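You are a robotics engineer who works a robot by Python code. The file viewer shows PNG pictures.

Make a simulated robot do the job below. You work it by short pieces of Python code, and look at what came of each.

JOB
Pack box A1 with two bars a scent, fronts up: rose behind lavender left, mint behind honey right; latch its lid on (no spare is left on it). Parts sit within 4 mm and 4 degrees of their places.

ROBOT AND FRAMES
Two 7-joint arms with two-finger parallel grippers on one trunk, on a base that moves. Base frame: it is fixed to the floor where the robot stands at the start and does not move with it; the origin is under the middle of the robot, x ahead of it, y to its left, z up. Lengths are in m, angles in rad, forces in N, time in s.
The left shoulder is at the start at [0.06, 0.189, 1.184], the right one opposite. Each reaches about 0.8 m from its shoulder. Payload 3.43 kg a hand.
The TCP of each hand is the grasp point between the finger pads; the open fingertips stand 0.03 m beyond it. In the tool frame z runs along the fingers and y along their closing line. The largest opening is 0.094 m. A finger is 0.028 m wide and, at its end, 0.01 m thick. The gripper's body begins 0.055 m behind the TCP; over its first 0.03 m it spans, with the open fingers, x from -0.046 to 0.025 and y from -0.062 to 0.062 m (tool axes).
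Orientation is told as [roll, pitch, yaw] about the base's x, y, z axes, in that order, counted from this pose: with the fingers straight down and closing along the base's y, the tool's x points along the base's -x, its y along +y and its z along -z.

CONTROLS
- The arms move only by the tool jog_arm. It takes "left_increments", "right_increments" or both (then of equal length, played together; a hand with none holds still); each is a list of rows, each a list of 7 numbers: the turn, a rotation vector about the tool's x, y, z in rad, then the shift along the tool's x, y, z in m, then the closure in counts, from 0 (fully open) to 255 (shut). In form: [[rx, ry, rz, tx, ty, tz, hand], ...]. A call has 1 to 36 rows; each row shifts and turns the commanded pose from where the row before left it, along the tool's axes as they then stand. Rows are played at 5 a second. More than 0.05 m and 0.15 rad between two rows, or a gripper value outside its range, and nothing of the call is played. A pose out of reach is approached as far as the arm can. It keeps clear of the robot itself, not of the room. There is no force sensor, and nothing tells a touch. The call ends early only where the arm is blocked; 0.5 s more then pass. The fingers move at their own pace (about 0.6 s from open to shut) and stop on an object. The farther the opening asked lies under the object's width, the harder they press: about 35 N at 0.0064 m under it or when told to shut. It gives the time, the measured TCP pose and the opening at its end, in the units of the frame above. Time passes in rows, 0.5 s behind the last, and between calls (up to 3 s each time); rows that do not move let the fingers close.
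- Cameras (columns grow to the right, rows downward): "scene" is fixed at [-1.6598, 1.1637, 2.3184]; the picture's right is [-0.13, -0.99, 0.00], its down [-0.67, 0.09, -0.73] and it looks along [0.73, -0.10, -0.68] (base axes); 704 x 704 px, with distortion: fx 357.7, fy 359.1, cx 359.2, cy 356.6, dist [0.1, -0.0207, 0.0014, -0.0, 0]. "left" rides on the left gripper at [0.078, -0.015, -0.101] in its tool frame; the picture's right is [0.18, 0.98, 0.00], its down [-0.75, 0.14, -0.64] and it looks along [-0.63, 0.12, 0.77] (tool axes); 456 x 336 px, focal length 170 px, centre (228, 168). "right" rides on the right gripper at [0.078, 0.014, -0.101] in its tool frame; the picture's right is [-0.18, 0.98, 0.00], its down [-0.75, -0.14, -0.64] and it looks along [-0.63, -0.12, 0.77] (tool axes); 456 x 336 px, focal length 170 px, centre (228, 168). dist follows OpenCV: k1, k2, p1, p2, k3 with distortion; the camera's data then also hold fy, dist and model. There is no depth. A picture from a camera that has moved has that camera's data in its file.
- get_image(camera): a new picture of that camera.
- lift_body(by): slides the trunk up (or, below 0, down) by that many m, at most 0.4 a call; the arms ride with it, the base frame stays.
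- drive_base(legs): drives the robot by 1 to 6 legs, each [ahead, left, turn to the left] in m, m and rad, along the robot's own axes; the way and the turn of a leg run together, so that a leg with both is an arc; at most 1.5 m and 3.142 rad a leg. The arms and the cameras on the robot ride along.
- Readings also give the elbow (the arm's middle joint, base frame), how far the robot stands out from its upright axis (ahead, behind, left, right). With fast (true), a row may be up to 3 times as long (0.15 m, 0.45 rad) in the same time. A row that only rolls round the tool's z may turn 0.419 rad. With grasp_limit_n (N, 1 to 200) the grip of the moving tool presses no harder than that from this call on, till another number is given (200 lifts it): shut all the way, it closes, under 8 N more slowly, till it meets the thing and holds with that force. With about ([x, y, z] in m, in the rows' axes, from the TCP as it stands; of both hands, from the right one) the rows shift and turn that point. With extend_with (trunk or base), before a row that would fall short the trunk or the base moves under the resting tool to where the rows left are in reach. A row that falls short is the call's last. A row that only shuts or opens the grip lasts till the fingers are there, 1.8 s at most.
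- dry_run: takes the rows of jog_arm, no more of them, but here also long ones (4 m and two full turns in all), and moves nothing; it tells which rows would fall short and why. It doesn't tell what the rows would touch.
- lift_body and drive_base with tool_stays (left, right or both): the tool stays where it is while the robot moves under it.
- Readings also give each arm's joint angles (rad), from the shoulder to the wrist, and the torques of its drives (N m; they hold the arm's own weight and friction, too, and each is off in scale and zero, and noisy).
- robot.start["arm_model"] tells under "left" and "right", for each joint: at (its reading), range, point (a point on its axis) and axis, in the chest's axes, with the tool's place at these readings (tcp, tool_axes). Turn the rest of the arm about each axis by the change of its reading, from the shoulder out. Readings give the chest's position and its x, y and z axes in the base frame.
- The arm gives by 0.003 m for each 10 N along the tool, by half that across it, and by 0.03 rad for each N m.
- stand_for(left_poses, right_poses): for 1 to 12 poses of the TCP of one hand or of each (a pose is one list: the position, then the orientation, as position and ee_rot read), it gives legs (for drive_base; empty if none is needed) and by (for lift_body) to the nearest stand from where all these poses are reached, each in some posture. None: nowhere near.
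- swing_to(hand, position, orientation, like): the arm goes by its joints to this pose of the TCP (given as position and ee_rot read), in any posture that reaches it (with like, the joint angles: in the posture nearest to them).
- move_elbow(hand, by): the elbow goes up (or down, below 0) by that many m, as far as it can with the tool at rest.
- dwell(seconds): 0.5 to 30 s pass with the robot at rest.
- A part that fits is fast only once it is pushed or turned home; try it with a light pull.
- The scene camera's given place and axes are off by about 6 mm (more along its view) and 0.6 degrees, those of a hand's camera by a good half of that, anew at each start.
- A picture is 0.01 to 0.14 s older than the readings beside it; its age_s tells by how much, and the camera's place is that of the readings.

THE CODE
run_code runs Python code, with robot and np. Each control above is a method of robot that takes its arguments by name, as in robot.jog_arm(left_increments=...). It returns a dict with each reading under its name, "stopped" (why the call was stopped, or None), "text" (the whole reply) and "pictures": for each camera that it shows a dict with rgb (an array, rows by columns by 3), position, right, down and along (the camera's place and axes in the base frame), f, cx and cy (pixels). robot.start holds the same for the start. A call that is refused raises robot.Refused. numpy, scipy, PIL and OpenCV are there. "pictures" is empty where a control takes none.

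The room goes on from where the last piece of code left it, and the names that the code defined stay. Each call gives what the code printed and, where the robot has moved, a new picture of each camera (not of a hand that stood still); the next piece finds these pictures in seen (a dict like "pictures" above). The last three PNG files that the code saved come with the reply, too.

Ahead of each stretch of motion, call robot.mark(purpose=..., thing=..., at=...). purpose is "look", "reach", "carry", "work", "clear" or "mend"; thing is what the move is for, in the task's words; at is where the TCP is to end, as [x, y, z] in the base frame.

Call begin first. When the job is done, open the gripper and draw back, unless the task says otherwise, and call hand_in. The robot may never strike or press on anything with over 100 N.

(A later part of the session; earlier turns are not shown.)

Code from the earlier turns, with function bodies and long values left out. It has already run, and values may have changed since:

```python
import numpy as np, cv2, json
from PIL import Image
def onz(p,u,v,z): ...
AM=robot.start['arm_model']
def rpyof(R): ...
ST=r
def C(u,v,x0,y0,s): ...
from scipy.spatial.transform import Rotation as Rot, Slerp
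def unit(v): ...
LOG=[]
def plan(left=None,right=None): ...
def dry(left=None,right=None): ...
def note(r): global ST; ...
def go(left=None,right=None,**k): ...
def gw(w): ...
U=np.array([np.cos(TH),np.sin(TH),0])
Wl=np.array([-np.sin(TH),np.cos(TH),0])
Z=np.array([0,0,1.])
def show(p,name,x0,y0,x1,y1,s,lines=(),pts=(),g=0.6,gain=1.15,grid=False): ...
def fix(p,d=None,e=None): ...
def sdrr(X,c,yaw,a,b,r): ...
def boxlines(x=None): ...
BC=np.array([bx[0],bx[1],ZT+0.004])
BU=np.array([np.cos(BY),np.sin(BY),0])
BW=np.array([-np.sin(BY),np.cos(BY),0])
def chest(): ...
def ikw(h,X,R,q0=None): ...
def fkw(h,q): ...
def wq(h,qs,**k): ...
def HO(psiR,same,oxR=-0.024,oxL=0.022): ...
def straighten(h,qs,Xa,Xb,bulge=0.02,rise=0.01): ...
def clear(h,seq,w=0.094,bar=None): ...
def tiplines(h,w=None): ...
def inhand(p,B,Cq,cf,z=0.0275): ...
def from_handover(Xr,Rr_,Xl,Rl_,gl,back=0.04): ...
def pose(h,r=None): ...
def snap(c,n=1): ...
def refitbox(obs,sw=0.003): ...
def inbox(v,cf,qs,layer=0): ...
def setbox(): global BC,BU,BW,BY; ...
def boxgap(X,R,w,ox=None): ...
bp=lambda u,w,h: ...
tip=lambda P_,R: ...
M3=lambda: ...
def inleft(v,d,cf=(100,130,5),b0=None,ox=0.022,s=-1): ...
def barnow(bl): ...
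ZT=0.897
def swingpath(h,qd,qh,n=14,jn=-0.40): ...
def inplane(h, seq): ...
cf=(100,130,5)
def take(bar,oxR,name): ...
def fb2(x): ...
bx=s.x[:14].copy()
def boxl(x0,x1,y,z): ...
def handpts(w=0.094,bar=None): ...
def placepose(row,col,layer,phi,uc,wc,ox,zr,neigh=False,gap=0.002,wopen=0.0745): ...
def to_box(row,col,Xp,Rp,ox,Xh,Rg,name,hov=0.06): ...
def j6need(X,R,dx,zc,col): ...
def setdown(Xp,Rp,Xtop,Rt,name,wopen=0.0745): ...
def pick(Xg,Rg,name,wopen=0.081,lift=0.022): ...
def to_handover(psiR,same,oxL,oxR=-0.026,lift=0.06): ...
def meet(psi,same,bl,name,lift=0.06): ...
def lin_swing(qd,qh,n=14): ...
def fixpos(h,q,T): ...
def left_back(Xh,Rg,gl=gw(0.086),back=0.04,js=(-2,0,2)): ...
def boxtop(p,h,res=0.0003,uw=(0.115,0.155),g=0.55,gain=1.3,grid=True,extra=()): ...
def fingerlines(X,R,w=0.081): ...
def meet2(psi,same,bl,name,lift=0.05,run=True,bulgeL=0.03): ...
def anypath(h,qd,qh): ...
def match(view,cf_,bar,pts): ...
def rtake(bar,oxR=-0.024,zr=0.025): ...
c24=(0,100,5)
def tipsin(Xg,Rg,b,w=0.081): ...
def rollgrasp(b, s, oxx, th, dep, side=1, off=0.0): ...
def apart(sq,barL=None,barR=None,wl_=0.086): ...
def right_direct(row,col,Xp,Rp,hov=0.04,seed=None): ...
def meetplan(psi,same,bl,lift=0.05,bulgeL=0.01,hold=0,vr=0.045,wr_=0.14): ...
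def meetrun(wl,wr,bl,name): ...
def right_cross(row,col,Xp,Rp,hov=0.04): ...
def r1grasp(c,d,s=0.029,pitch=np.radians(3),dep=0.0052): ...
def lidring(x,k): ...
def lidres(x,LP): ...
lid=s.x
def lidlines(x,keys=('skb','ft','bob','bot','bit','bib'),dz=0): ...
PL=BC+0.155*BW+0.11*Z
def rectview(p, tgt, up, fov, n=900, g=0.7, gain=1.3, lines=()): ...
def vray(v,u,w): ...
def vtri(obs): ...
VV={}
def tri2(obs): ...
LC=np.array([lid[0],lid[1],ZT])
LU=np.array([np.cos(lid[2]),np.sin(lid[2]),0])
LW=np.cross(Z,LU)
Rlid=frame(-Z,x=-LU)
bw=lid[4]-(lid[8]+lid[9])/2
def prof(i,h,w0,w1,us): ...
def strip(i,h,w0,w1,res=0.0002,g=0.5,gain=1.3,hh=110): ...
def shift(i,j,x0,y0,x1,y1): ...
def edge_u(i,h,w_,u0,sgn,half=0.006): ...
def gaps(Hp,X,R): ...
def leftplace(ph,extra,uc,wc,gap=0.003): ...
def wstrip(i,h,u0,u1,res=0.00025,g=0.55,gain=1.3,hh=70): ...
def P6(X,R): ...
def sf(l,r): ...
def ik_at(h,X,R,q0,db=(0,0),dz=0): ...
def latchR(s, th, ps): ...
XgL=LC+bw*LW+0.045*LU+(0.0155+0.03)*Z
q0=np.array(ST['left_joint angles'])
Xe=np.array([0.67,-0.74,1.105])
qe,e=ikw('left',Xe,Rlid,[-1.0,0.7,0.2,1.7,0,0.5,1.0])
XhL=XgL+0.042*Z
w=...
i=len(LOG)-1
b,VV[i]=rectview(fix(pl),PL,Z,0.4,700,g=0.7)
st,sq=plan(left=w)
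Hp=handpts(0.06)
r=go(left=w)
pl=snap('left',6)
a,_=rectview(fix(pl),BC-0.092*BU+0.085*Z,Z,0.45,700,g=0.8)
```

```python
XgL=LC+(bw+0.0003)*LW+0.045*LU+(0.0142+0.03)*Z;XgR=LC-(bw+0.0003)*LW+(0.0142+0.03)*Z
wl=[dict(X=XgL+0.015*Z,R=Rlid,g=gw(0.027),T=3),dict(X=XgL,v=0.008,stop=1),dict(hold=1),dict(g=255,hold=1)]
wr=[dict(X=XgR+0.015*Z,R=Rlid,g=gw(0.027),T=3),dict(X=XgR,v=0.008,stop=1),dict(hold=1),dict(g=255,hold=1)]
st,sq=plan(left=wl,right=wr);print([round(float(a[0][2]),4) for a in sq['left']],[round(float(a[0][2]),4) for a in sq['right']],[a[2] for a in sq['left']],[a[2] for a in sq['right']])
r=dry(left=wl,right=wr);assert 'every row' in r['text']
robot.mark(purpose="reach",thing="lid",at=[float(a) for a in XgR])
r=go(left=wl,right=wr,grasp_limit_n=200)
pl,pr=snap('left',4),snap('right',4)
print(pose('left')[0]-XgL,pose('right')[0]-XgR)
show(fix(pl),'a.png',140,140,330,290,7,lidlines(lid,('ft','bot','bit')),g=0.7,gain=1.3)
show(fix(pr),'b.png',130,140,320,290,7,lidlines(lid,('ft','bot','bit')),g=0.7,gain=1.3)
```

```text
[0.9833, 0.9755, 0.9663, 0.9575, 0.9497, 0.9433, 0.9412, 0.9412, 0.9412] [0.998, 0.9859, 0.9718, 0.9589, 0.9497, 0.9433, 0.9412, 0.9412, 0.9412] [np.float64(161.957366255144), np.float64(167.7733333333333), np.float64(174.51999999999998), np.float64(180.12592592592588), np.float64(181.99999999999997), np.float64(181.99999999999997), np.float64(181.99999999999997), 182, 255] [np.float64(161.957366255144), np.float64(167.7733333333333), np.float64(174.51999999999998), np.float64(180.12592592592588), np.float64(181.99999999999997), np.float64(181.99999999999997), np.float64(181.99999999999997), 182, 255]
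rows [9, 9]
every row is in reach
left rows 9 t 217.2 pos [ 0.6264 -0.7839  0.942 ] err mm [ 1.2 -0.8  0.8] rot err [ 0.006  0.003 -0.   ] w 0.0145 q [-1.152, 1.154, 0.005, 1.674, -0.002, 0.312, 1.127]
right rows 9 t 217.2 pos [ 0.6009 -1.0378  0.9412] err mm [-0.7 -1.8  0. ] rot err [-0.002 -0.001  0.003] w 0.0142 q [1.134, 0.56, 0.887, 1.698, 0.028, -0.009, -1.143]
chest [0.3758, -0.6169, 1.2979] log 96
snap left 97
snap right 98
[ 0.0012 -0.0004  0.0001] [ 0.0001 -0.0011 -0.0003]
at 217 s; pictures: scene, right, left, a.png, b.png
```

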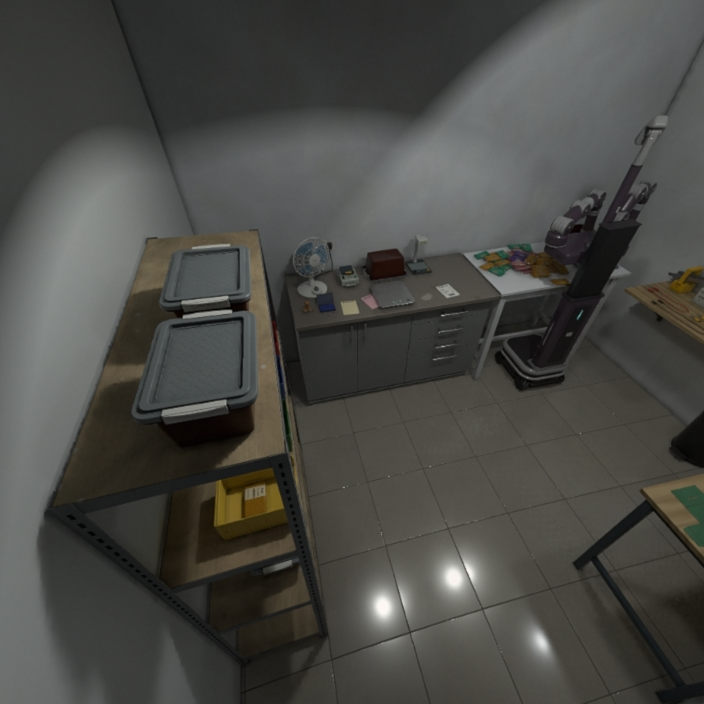

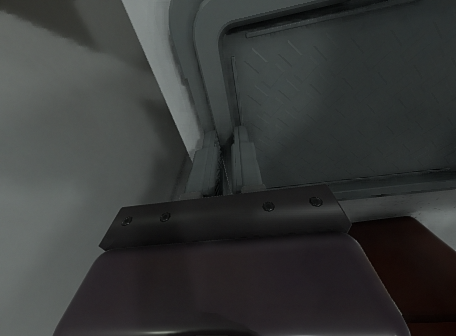

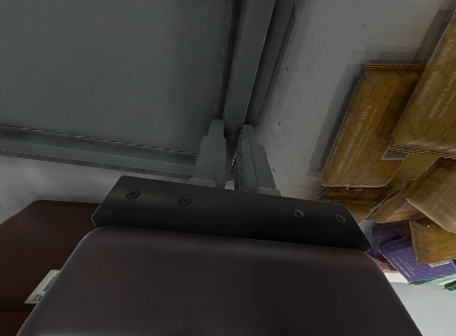

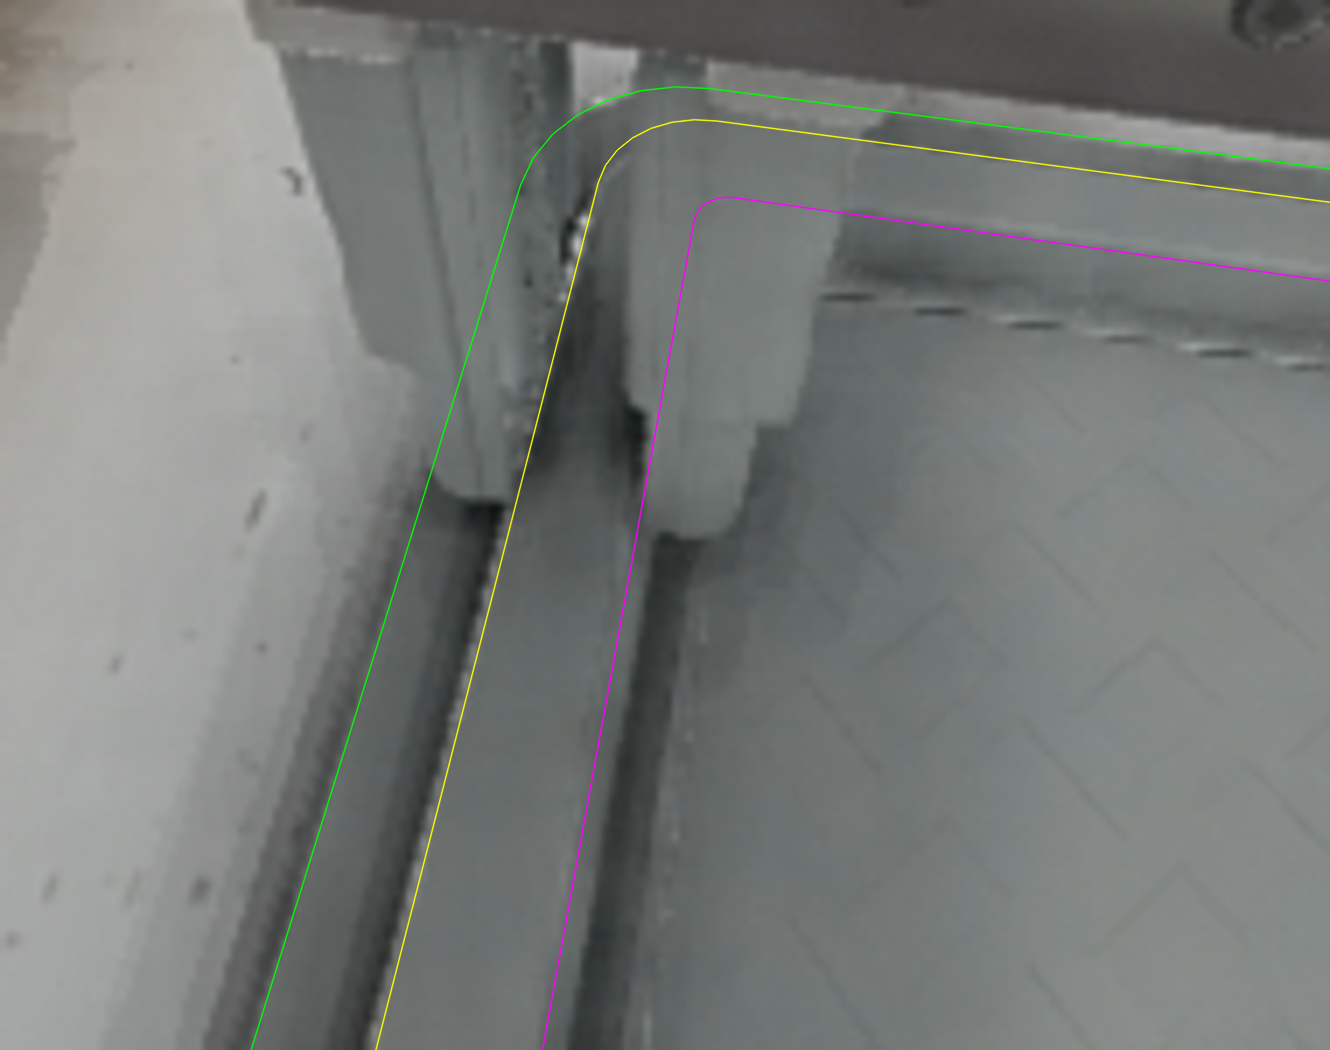

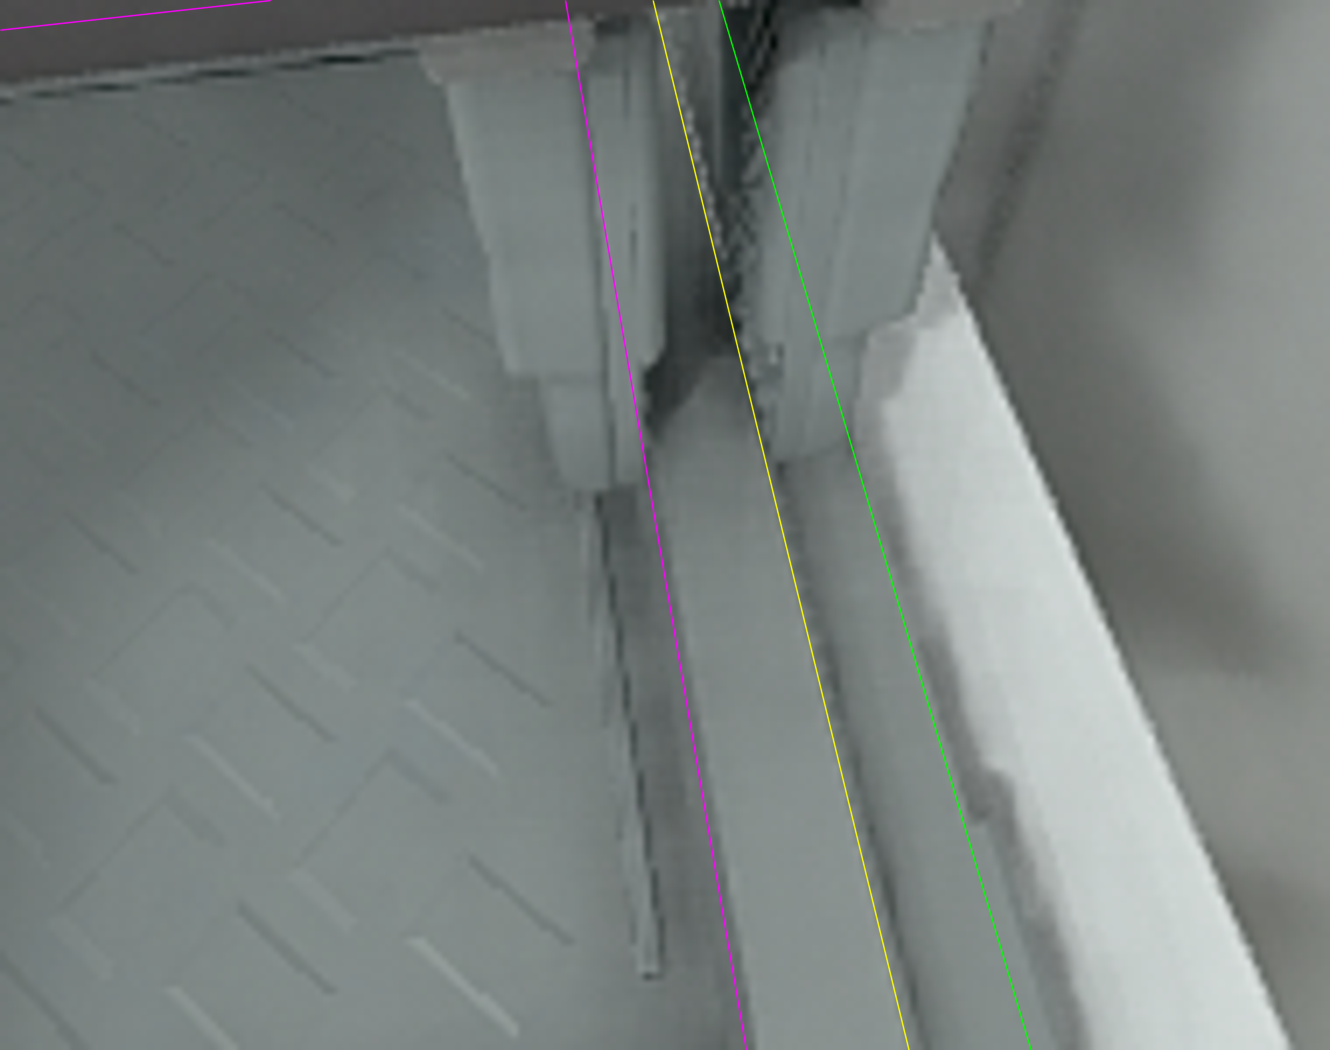

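```python
RL0=np.stack([LU,LW,Z],1);GL={}
for h in('left','right'):
    X,R=pose(h);GL[h]=(RL0.T@(X-LC),RL0.T@R);print(h,GL[h][0])
def lidhands(c,yaw):
    Rl_=Rot.from_euler('z',yaw).as_matrix();return {h:(c+Rl_@GL[h][0],Rl_@GL[h][1]) for h in GL}
for dz in(0.14,0.16):
  for zb in(1.055,1.022):
    H=lidhands(np.r_[BC[:2],zb],bx[2])
    print(dz,zb,[(q.round(2).tolist(),round(float(e),4)) for q,e in(ik_at('left',*H['left'],[-0.6,1.2,0,1.2,0,0.7,0.8],dz=dz),ik_at('right',*H['right'],[0.5,1,0.2,1.4,0,0.5,-0.7],dz=dz))])
H=lidhands(LC+0.018*Z,lid[2])
wl=[dict(X=H['left'][0],T=2)];wr=[dict(X=H['right'][0],T=2)]
r=dry(left=wl,right=wr);assert 'every row' in r['text']
robot.mark(purpose="carry",thing="lid",at=[float(a) for a in lidhands(np.r_[BC[:2],1.024],bx[2])['right'][0]])
r=go(left=wl,right=wr)
pl,pr=snap('left',4),snap('right',4)
show(fix(pl),'a.png',100,120,400,336,4,lidlines(lid,('ft','bot','bit'),dz=0.018),g=0.7,gain=1.3)
show(fix(pr),'b.png',60,120,360,336,4,lidlines(lid,('ft','bot','bit'),dz=0.018),g=0.7,gain=1.3)
print(shift(97,len(LOG)-2,260,185,400,215),shift(98,len(LOG)-1,60,290,220,330))
```

```text
left [0.0461 0.1245 0.0443]
right [ 0.     -0.1261  0.0439]
0.14 1.055 [([-0.73, 1.6, -0.21, 0.79, -0.0, 0.96, 0.79], 0.0027), ([0.57, 1.09, 0.2, 1.34, -0.0, 0.51, -0.63], 0.0)]
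0.14 1.022 [([-0.73, 1.7, -0.21, 0.68, -0.0, 0.96, 0.79], 0.0041), ([0.57, 1.18, 0.2, 1.28, -0.0, 0.48, -0.63], 0.0)]
0.16 1.055 [([-0.73, 1.66, -0.21, 0.72, -0.0, 0.96, 0.79], 0.0033), ([0.57, 1.14, 0.2, 1.3, -0.0, 0.49, -0.63], 0.0)]
0.16 1.022 [([-0.73, 1.77, -0.21, 0.6, -0.0, 0.96, 0.79], 0.0061), ([0.57, 1.24, 0.2, 1.23, -0.0, 0.47, -0.63], 0.0)]
rows [4, 4]
every row is in reach
left rows 4 t 218.5 pos [ 0.6262 -0.7837  0.958 ] err mm [-0.1 -0.2 -1.3] rot err [-0.002 -0.     0.001] w 0.0145 q [-1.15, 1.105, 0.005, 1.707, -0.002, 0.326, 1.129]
right rows 4 t 218.5 pos [ 0.6014 -1.037   0.959 ] err mm [-0.3  0.1  0.1] rot err [-0.002 -0.001 -0.001] w 0.0142 q [1.133, 0.497, 0.876, 1.747, 0.014, 0.016, -1.126]
chest [0.3761, -0.6174, 1.2978] log 98
snap left 99
snap right 100
[ 1.45 -0.02] [0.59 0.11]
at 218 s; pictures: scene, right, left, a.png, b.png
```

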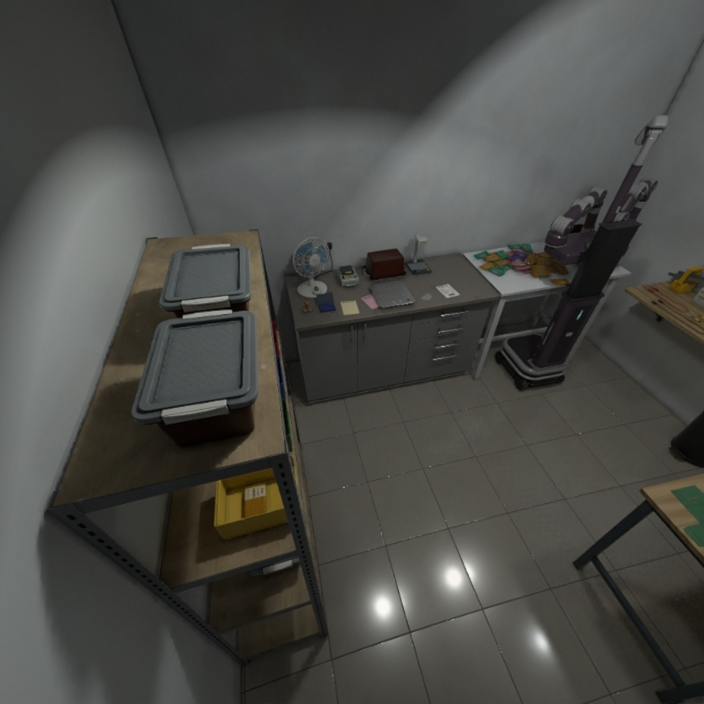

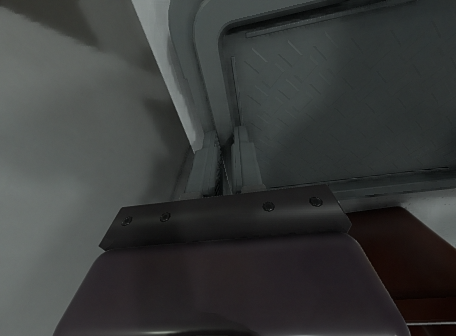

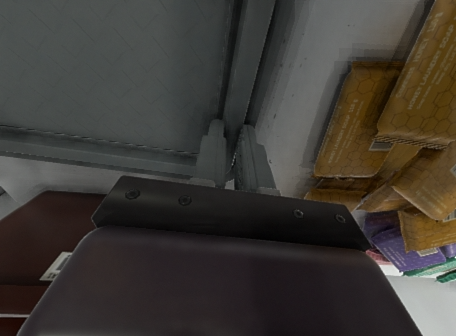

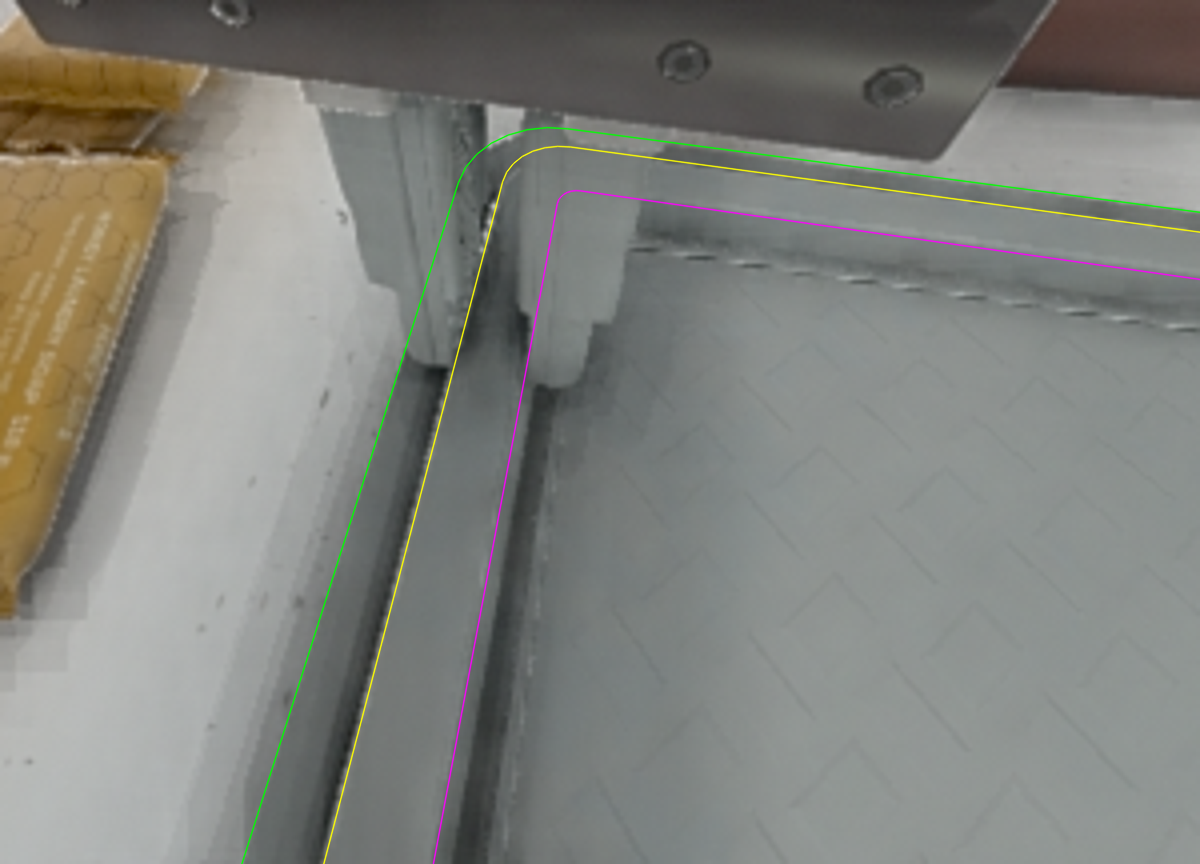

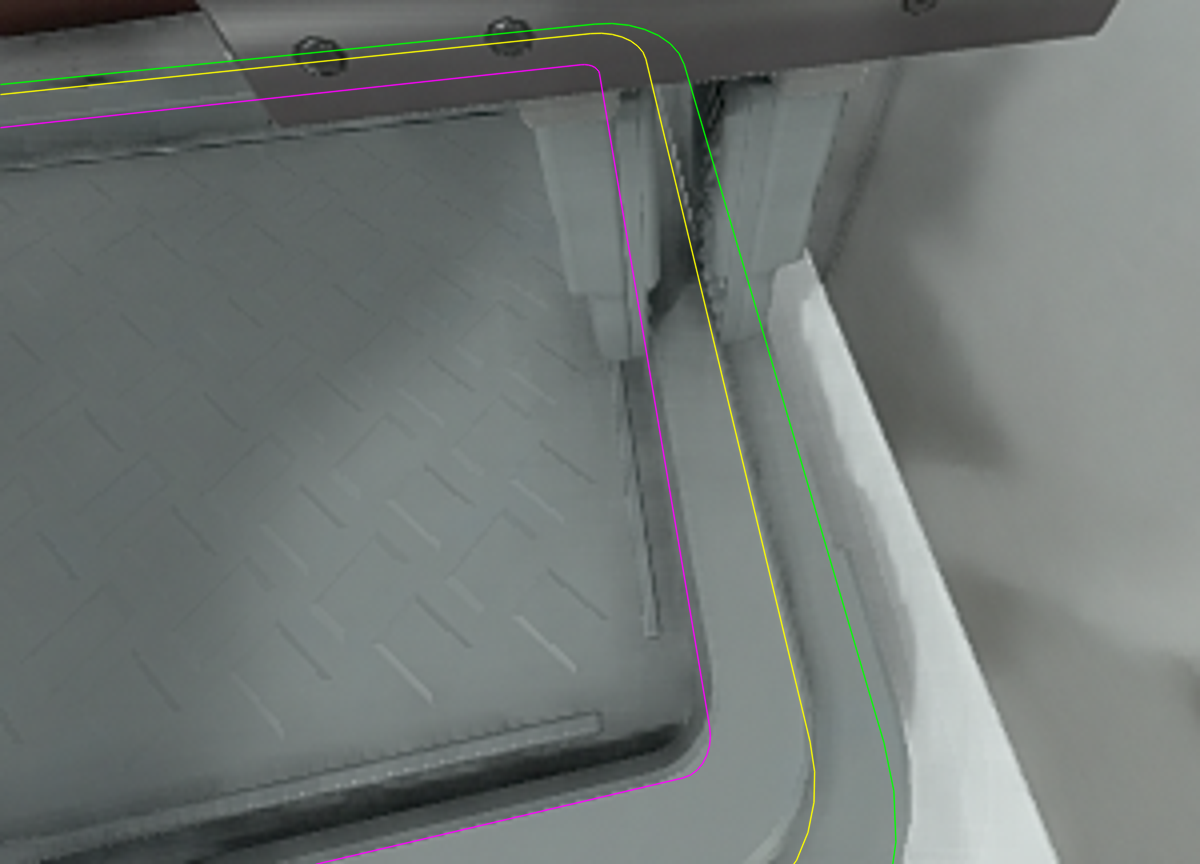

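```python
for db in((0,0),(0,-0.04),(0,-0.06)):
  for dz in(0.0,0.05,0.10,0.135):
    o=[]
    for zb in(1.055,1.022):
        H=lidhands(np.r_[BC[:2],zb],bx[2])
        q,e=ik_at('left',*H['left'],[-0.6,1.4,-0.2,1.1,0,0.8,0.8],db,dz);o.append((q[1:6].round(2).tolist(),round(float(e),4)))
    print(db,dz,o)
print(np.array(AM['right']['range']).round(2).tolist())
for nm_,i in(('a',91),('b',5)):
    show(fix(LOG[i]),nm_+'.png',0,0,456,336,3,g=0.7)
show(fix(LOG[1]),'c.png',0,0,456,336,3,g=0.7)
```

```text
(0, 0) 0.0 [([1.2, -0.22, 1.14, -0.0, 0.96], 0.0139), ([1.29, -0.22, 1.07, -0.0, 0.96], 0.0091)]
(0, 0) 0.05 [([1.33, -0.22, 1.04, -0.0, 0.96], 0.007), ([1.43, -0.22, 0.96, -0.0, 0.96], 0.004)]
(0, 0) 0.1 [([1.48, -0.22, 0.91, -0.0, 0.96], 0.003), ([1.58, -0.22, 0.82, -0.0, 0.96], 0.0023)]
(0, 0) 0.135 [([1.58, -0.22, 0.81, -0.0, 0.96], 0.0023), ([1.69, -0.22, 0.7, -0.0, 0.96], 0.0034)]
(0, -0.04) 0.0 [([1.15, -0.22, 1.23, -0.0, 0.96], 0.0032), ([1.24, -0.23, 1.2, -0.0, 0.94], 0.0)]
(0, -0.04) 0.05 [([1.27, -0.22, 1.19, -0.0, 0.91], 0.0), ([1.34, -0.21, 1.15, -0.0, 0.87], 0.0)]
(0, -0.04) 0.1 [([1.38, -0.2, 1.12, -0.0, 0.85], 0.0), ([1.46, -0.19, 1.06, -0.0, 0.82], 0.0)]
(0, -0.04) 0.135 [([1.46, -0.19, 1.05, -0.0, 0.82], 0.0), ([1.56, -0.19, 0.96, -0.0, 0.81], 0.0)]
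(0, -0.06) 0.0 [([1.13, -0.23, 1.3, -0.0, 0.94], 0.0), ([1.19, -0.21, 1.29, -0.0, 0.88], 0.0)]
(0, -0.06) 0.05 [([1.22, -0.2, 1.27, -0.0, 0.85], 0.0), ([1.29, -0.18, 1.24, -0.0, 0.81], 0.0)]
(0, -0.06) 0.1 [([1.32, -0.18, 1.21, -0.0, 0.79], 0.0), ([1.4, -0.17, 1.15, -0.0, 0.76], 0.0)]
(0, -0.06) 0.135 [([1.41, -0.17, 1.15, -0.0, 0.76], 0.0), ([1.5, -0.17, 1.07, -0.0, 0.74], 0.0)]
[[-2.25, 2.25], [-0.31, 2.71], [-0.45, 1.66], [0.03, 2.57], [-2.86, 2.86], [-2.01, 0.96], [-3.0, 3.0]]
at 218 s; pictures: a.png, b.png, c.png
```

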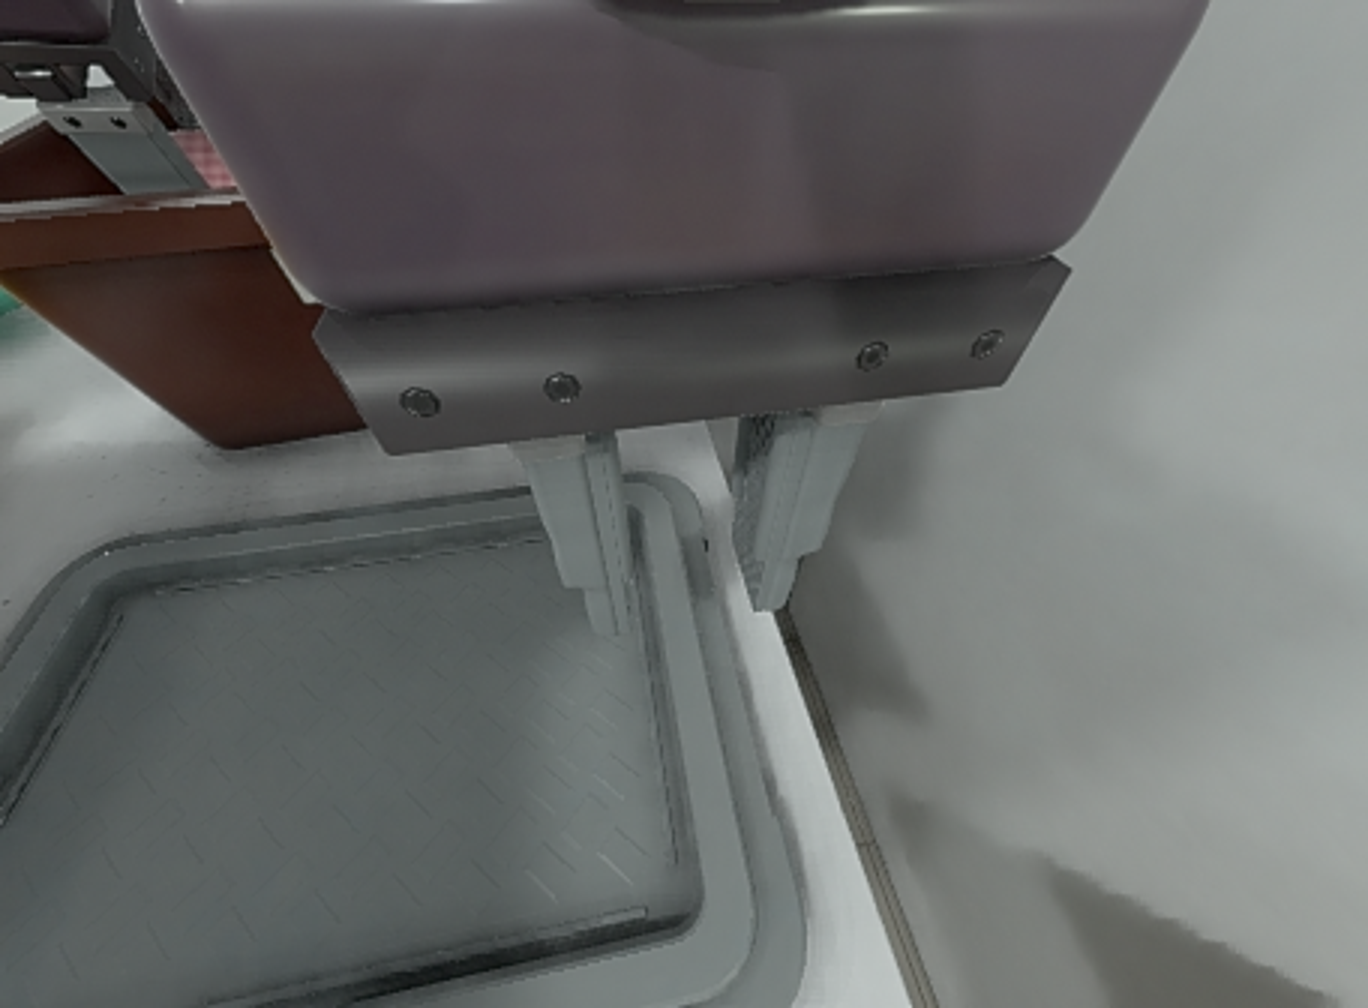

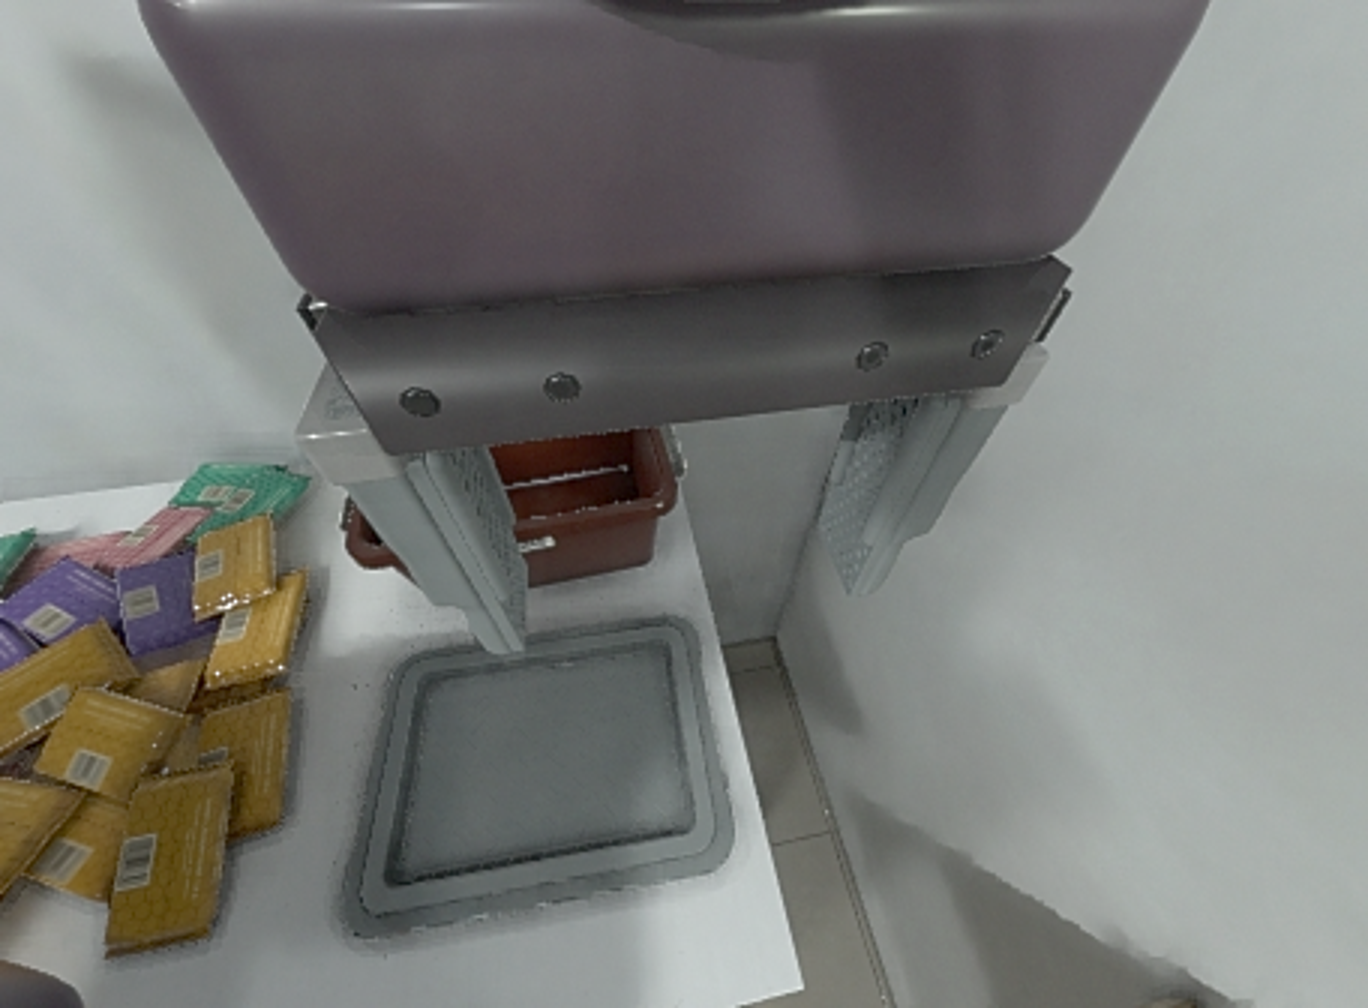

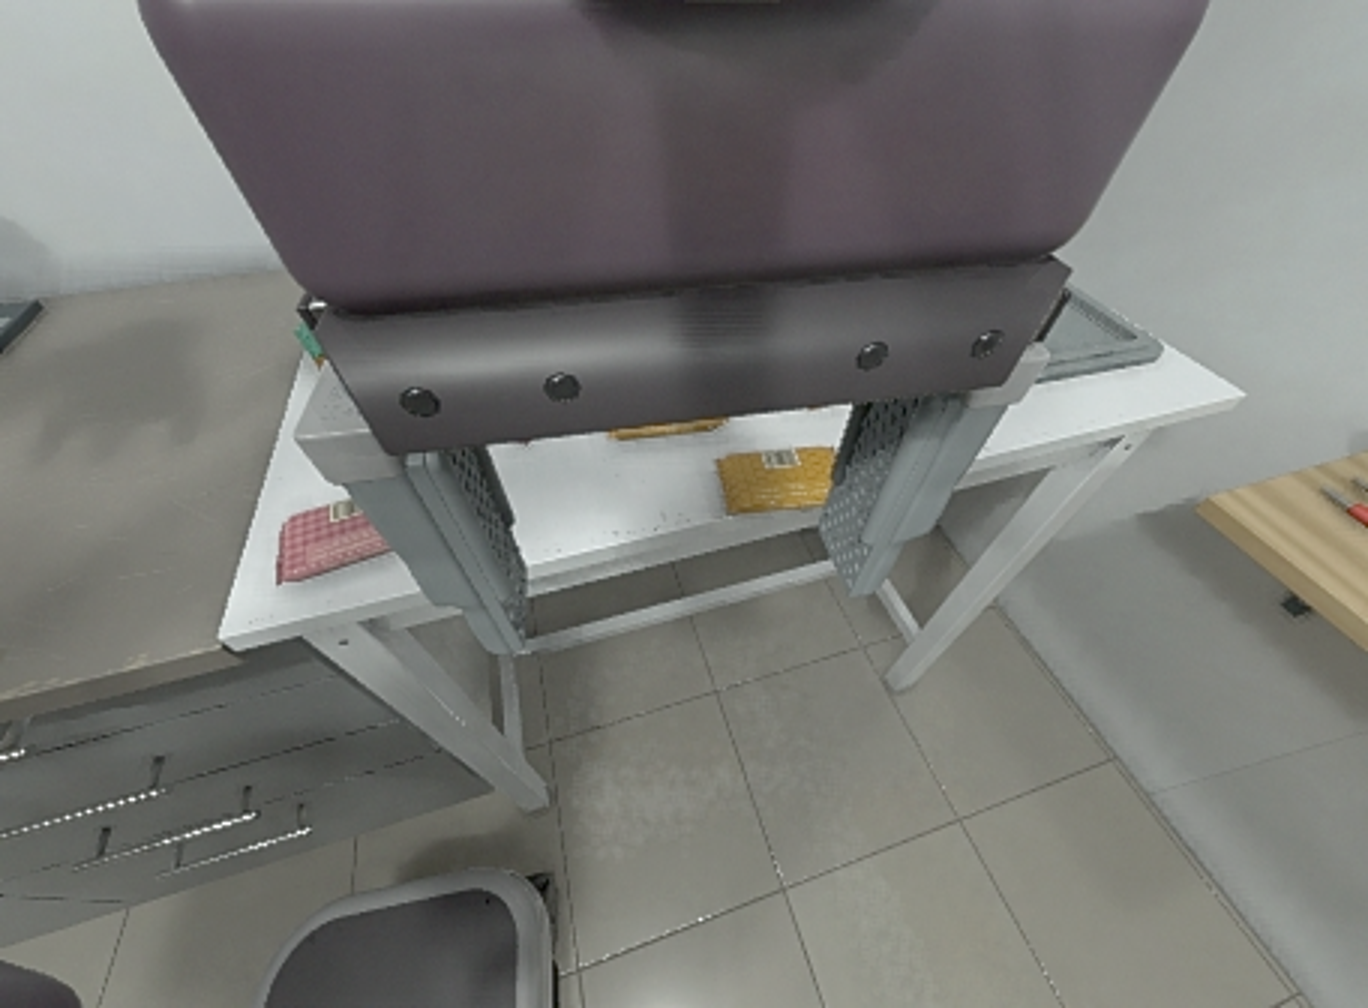

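```python
p=fix(LOG[1]);c0_=(0,0,3);cc,_=chest();cc=cc*[1,1,0]
rel=lambda Q:np.round([(Q-cc)@U,(Q-cc)@Wl,Q[2]],3)
print('leg foot',[rel(onz(p,*C(*q,*c0_),0)) for q in((886,681),(899,692),(915,683))])
print('leg top',[rel(onz(p,*C(*q,*c0_),0.86)) for q in((1122,437),(1146,432))])
print('wall foot',[rel(onz(p,*C(*q,*c0_),0)) for q in((1000,605),(1110,760),(1290,1000))])
p5=fix(LOG[5]);print('wall foot',[rel(onz(p5,*C(*q,*c0_),0)) for q in((779,665),(835,830),(889,1000))],'back wall',[rel(onz(p5,*C(*q,*c0_),0)) for q in((730,670),(775,663))])
print('start',{k:v for k,v in robot.start.items() if 'stand' in k})
print('base edge in picture',[onz(p,*C(*q,*c0_),z).round(3) for q,z in(((556,950),0.1),((556,950),0.2),((540,880),0.05))])
```

```text
leg foot [array([ 0.044, -0.387,  0.   ]), array([ 0.011, -0.404,  0.   ]), array([ 0.019, -0.454,  0.   ])]
leg top [array([ 0.004, -0.357,  0.86 ]), array([ 0.003, -0.39 ,  0.86 ])]
wall foot [array([ 0.143, -0.799,  0.   ]), array([-0.257, -0.779,  0.   ]), array([-0.66 , -0.775,  0.   ])]
wall foot [array([ 0.549, -0.78 ,  0.   ]), array([ 0.15 , -0.792,  0.   ]), array([-0.136, -0.794,  0.   ])] back wall [array([ 0.559, -0.641,  0.   ]), array([ 0.557, -0.77 ,  0.   ])]
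start {'stands out': [0.462, 0.23, 0.274, 0.489]}
base edge in picture [array([ 0.099, -0.203,  0.1  ]), array([ 0.099, -0.221,  0.2  ]), array([ 0.205, -0.166,  0.05 ])]
at 218 s; pictures: none, as the robot has not moved
```

```python
tb=lambda Q:np.round((Q-BC)@M3(),4)
E=[onz(fix(LOG[24]),*C(*q,*c24),ZT) for q in((40,3),(280,155),(800,460),(998,585))]+[onz(fix(LOG[6]),*C(*q,*c0_),ZT) for q in((300,573),(362,566))]
print([rel(e) for e in E],[tb(e) for e in E])
print('rim back corners',[rel(BC+0.1045*BU+s*0.125*BW) for s in(1,-1)])
# the room's corner line, seen from several places
def planeof(i,cf_,qs):
    p=fix(LOG[i]);ds=[onz(p,*C(*q,*cf_),p['position'][2]+sg_*0.1)-p['position'] for q,sg_ in qs];return p['position'],ds
obs=[(72,cf,[((350,400),-1),((327,1020),-1)]),(81,cf,[((322,300),-1),((333,1020),-1)]),(63,cf,[((870,470),-1)]),(6,c0_,[((980,562),-1),((1145,347),-1)]),(5,c0_,[((779,640),-1),((808,545),-1)])]
A_=[];b_=[]
for i,cf_,qs in obs:
    p=fix(LOG[i])
    for q,_ in qs:
        u,v=C(*q,*cf_);d=p['along']+(u-p['cx'])/p['f']*p['right']+(v-p['cy'])/p['f']*p['down'];n=unit(np.r_[-d[1],d[0],0])[:2]
        A_.append(n);b_.append(n@p['position'][:2])
x=np.linalg.lstsq(np.array(A_),np.array(b_),rcond=None)[0];print('room corner',x,rel(np.r_[x,0]),(np.array(A_)@x-b_).round(4))
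```

```text
[array([0.595, 0.203, 0.897]), array([0.592, 0.134, 0.897]), array([ 0.598, -0.109,  0.897]), array([ 0.595, -0.274,  0.897]), array([ 0.596, -0.031,  0.897]), array([ 0.594, -0.08 ,  0.897])] [array([ 0.1834,  0.5052, -0.004 ]), array([ 0.1764,  0.4365, -0.004 ]), array([ 0.1673,  0.1939, -0.004 ]), array([ 0.154 ,  0.0289, -0.004 ]), array([ 0.1696,  0.2718, -0.004 ]), array([ 0.1649,  0.2224, -0.004 ])]
rim back corners [array([ 0.54 , -0.181,  0.901]), array([ 0.556, -0.431,  0.901])]
room corner [ 1.1024 -1.3559] [ 0.644 -0.811  0.   ] [ 0.0012  0.0018  0.0002  0.     -0.0021  0.0029 -0.0053  0.005  -0.0035]
at 218 s; pictures: none, as the robot has not moved
```

```python
robot.mark(purpose="carry",thing="lid",at=[float(a) for a in lidhands(np.r_[BC[:2],1.024],bx[2])['right'][0]])
r=robot.lift_body(by=0.14);note(r);print(r['stopped'],r['left_gripper_width'],r['right_gripper_width'])
assert r['stopped'] is None
r=robot.drive_base(legs=[[0,-0.05,0]]);note(r);print(r['stopped'],r['left_gripper_width'],r['right_gripper_width'],ST['chest position'],np.round(ST['chest axes'],4))
pl,pr=snap('left',4),snap('right',4)
def lidfromhands():
    o={}
    for h in GL:
        X,R=pose(h);Rl_=R@GL[h][1].T;o[h]=(X-Rl_@GL[h][0],np.arctan2(Rl_[1,0],Rl_[0,0]),X)
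    a=o['left'][2]-o['right'][2];b=GL['left'][0]-GL['right'][0];yaw=np.arctan2(a[1],a[0])-np.arctan2(b[1],b[0]);Rl_=Rot.from_euler('z',yaw).as_matrix()
    c=np.mean([o[h][2]-Rl_@GL[h][0] for h in GL],0);print('lid',c.round(4),round(yaw,4),[(o[h][0].round(4),round(o[h][1],4)) for h in o],'span err',round(np.linalg.norm(a)-np.linalg.norm(b),4));return c,yaw
c_now,y_now=lidfromhands()
lid2=lid.copy();lid2[:2]=c_now[:2];lid2[2]=y_now
show(fix(pl),'a.png',0,60,456,336,3,lidlines(lid2,('ft','bot','bit'),dz=c_now[2]-ZT)+boxlines()[:2],g=0.7,gain=1.3)
show(fix(pr),'b.png',0,60,456,336,3,lidlines(lid2,('ft','bot','bit'),dz=c_now[2]-ZT)+boxlines()[:2],g=0.7,gain=1.3)
```

```text
None 0.0145 0.0142
None 0.0146 0.0142 [0.3824, -0.6711, 1.4159] [[ 0.9942  0.1078 -0.0006]
 [-0.1078  0.9942  0.0054]
 [ 0.0012 -0.0053  1.    ]]
snap left 101
snap right 102
lid [ 0.5968 -0.9642  1.0319] 0.0864 [(array([ 0.5969, -0.9642,  1.0315]), np.float64(0.0876)), (array([ 0.5969, -0.964 ,  1.0321]), np.float64(0.0862))] span err -0.0002
at 222 s; pictures: scene, right, left, a.png, b.png
```

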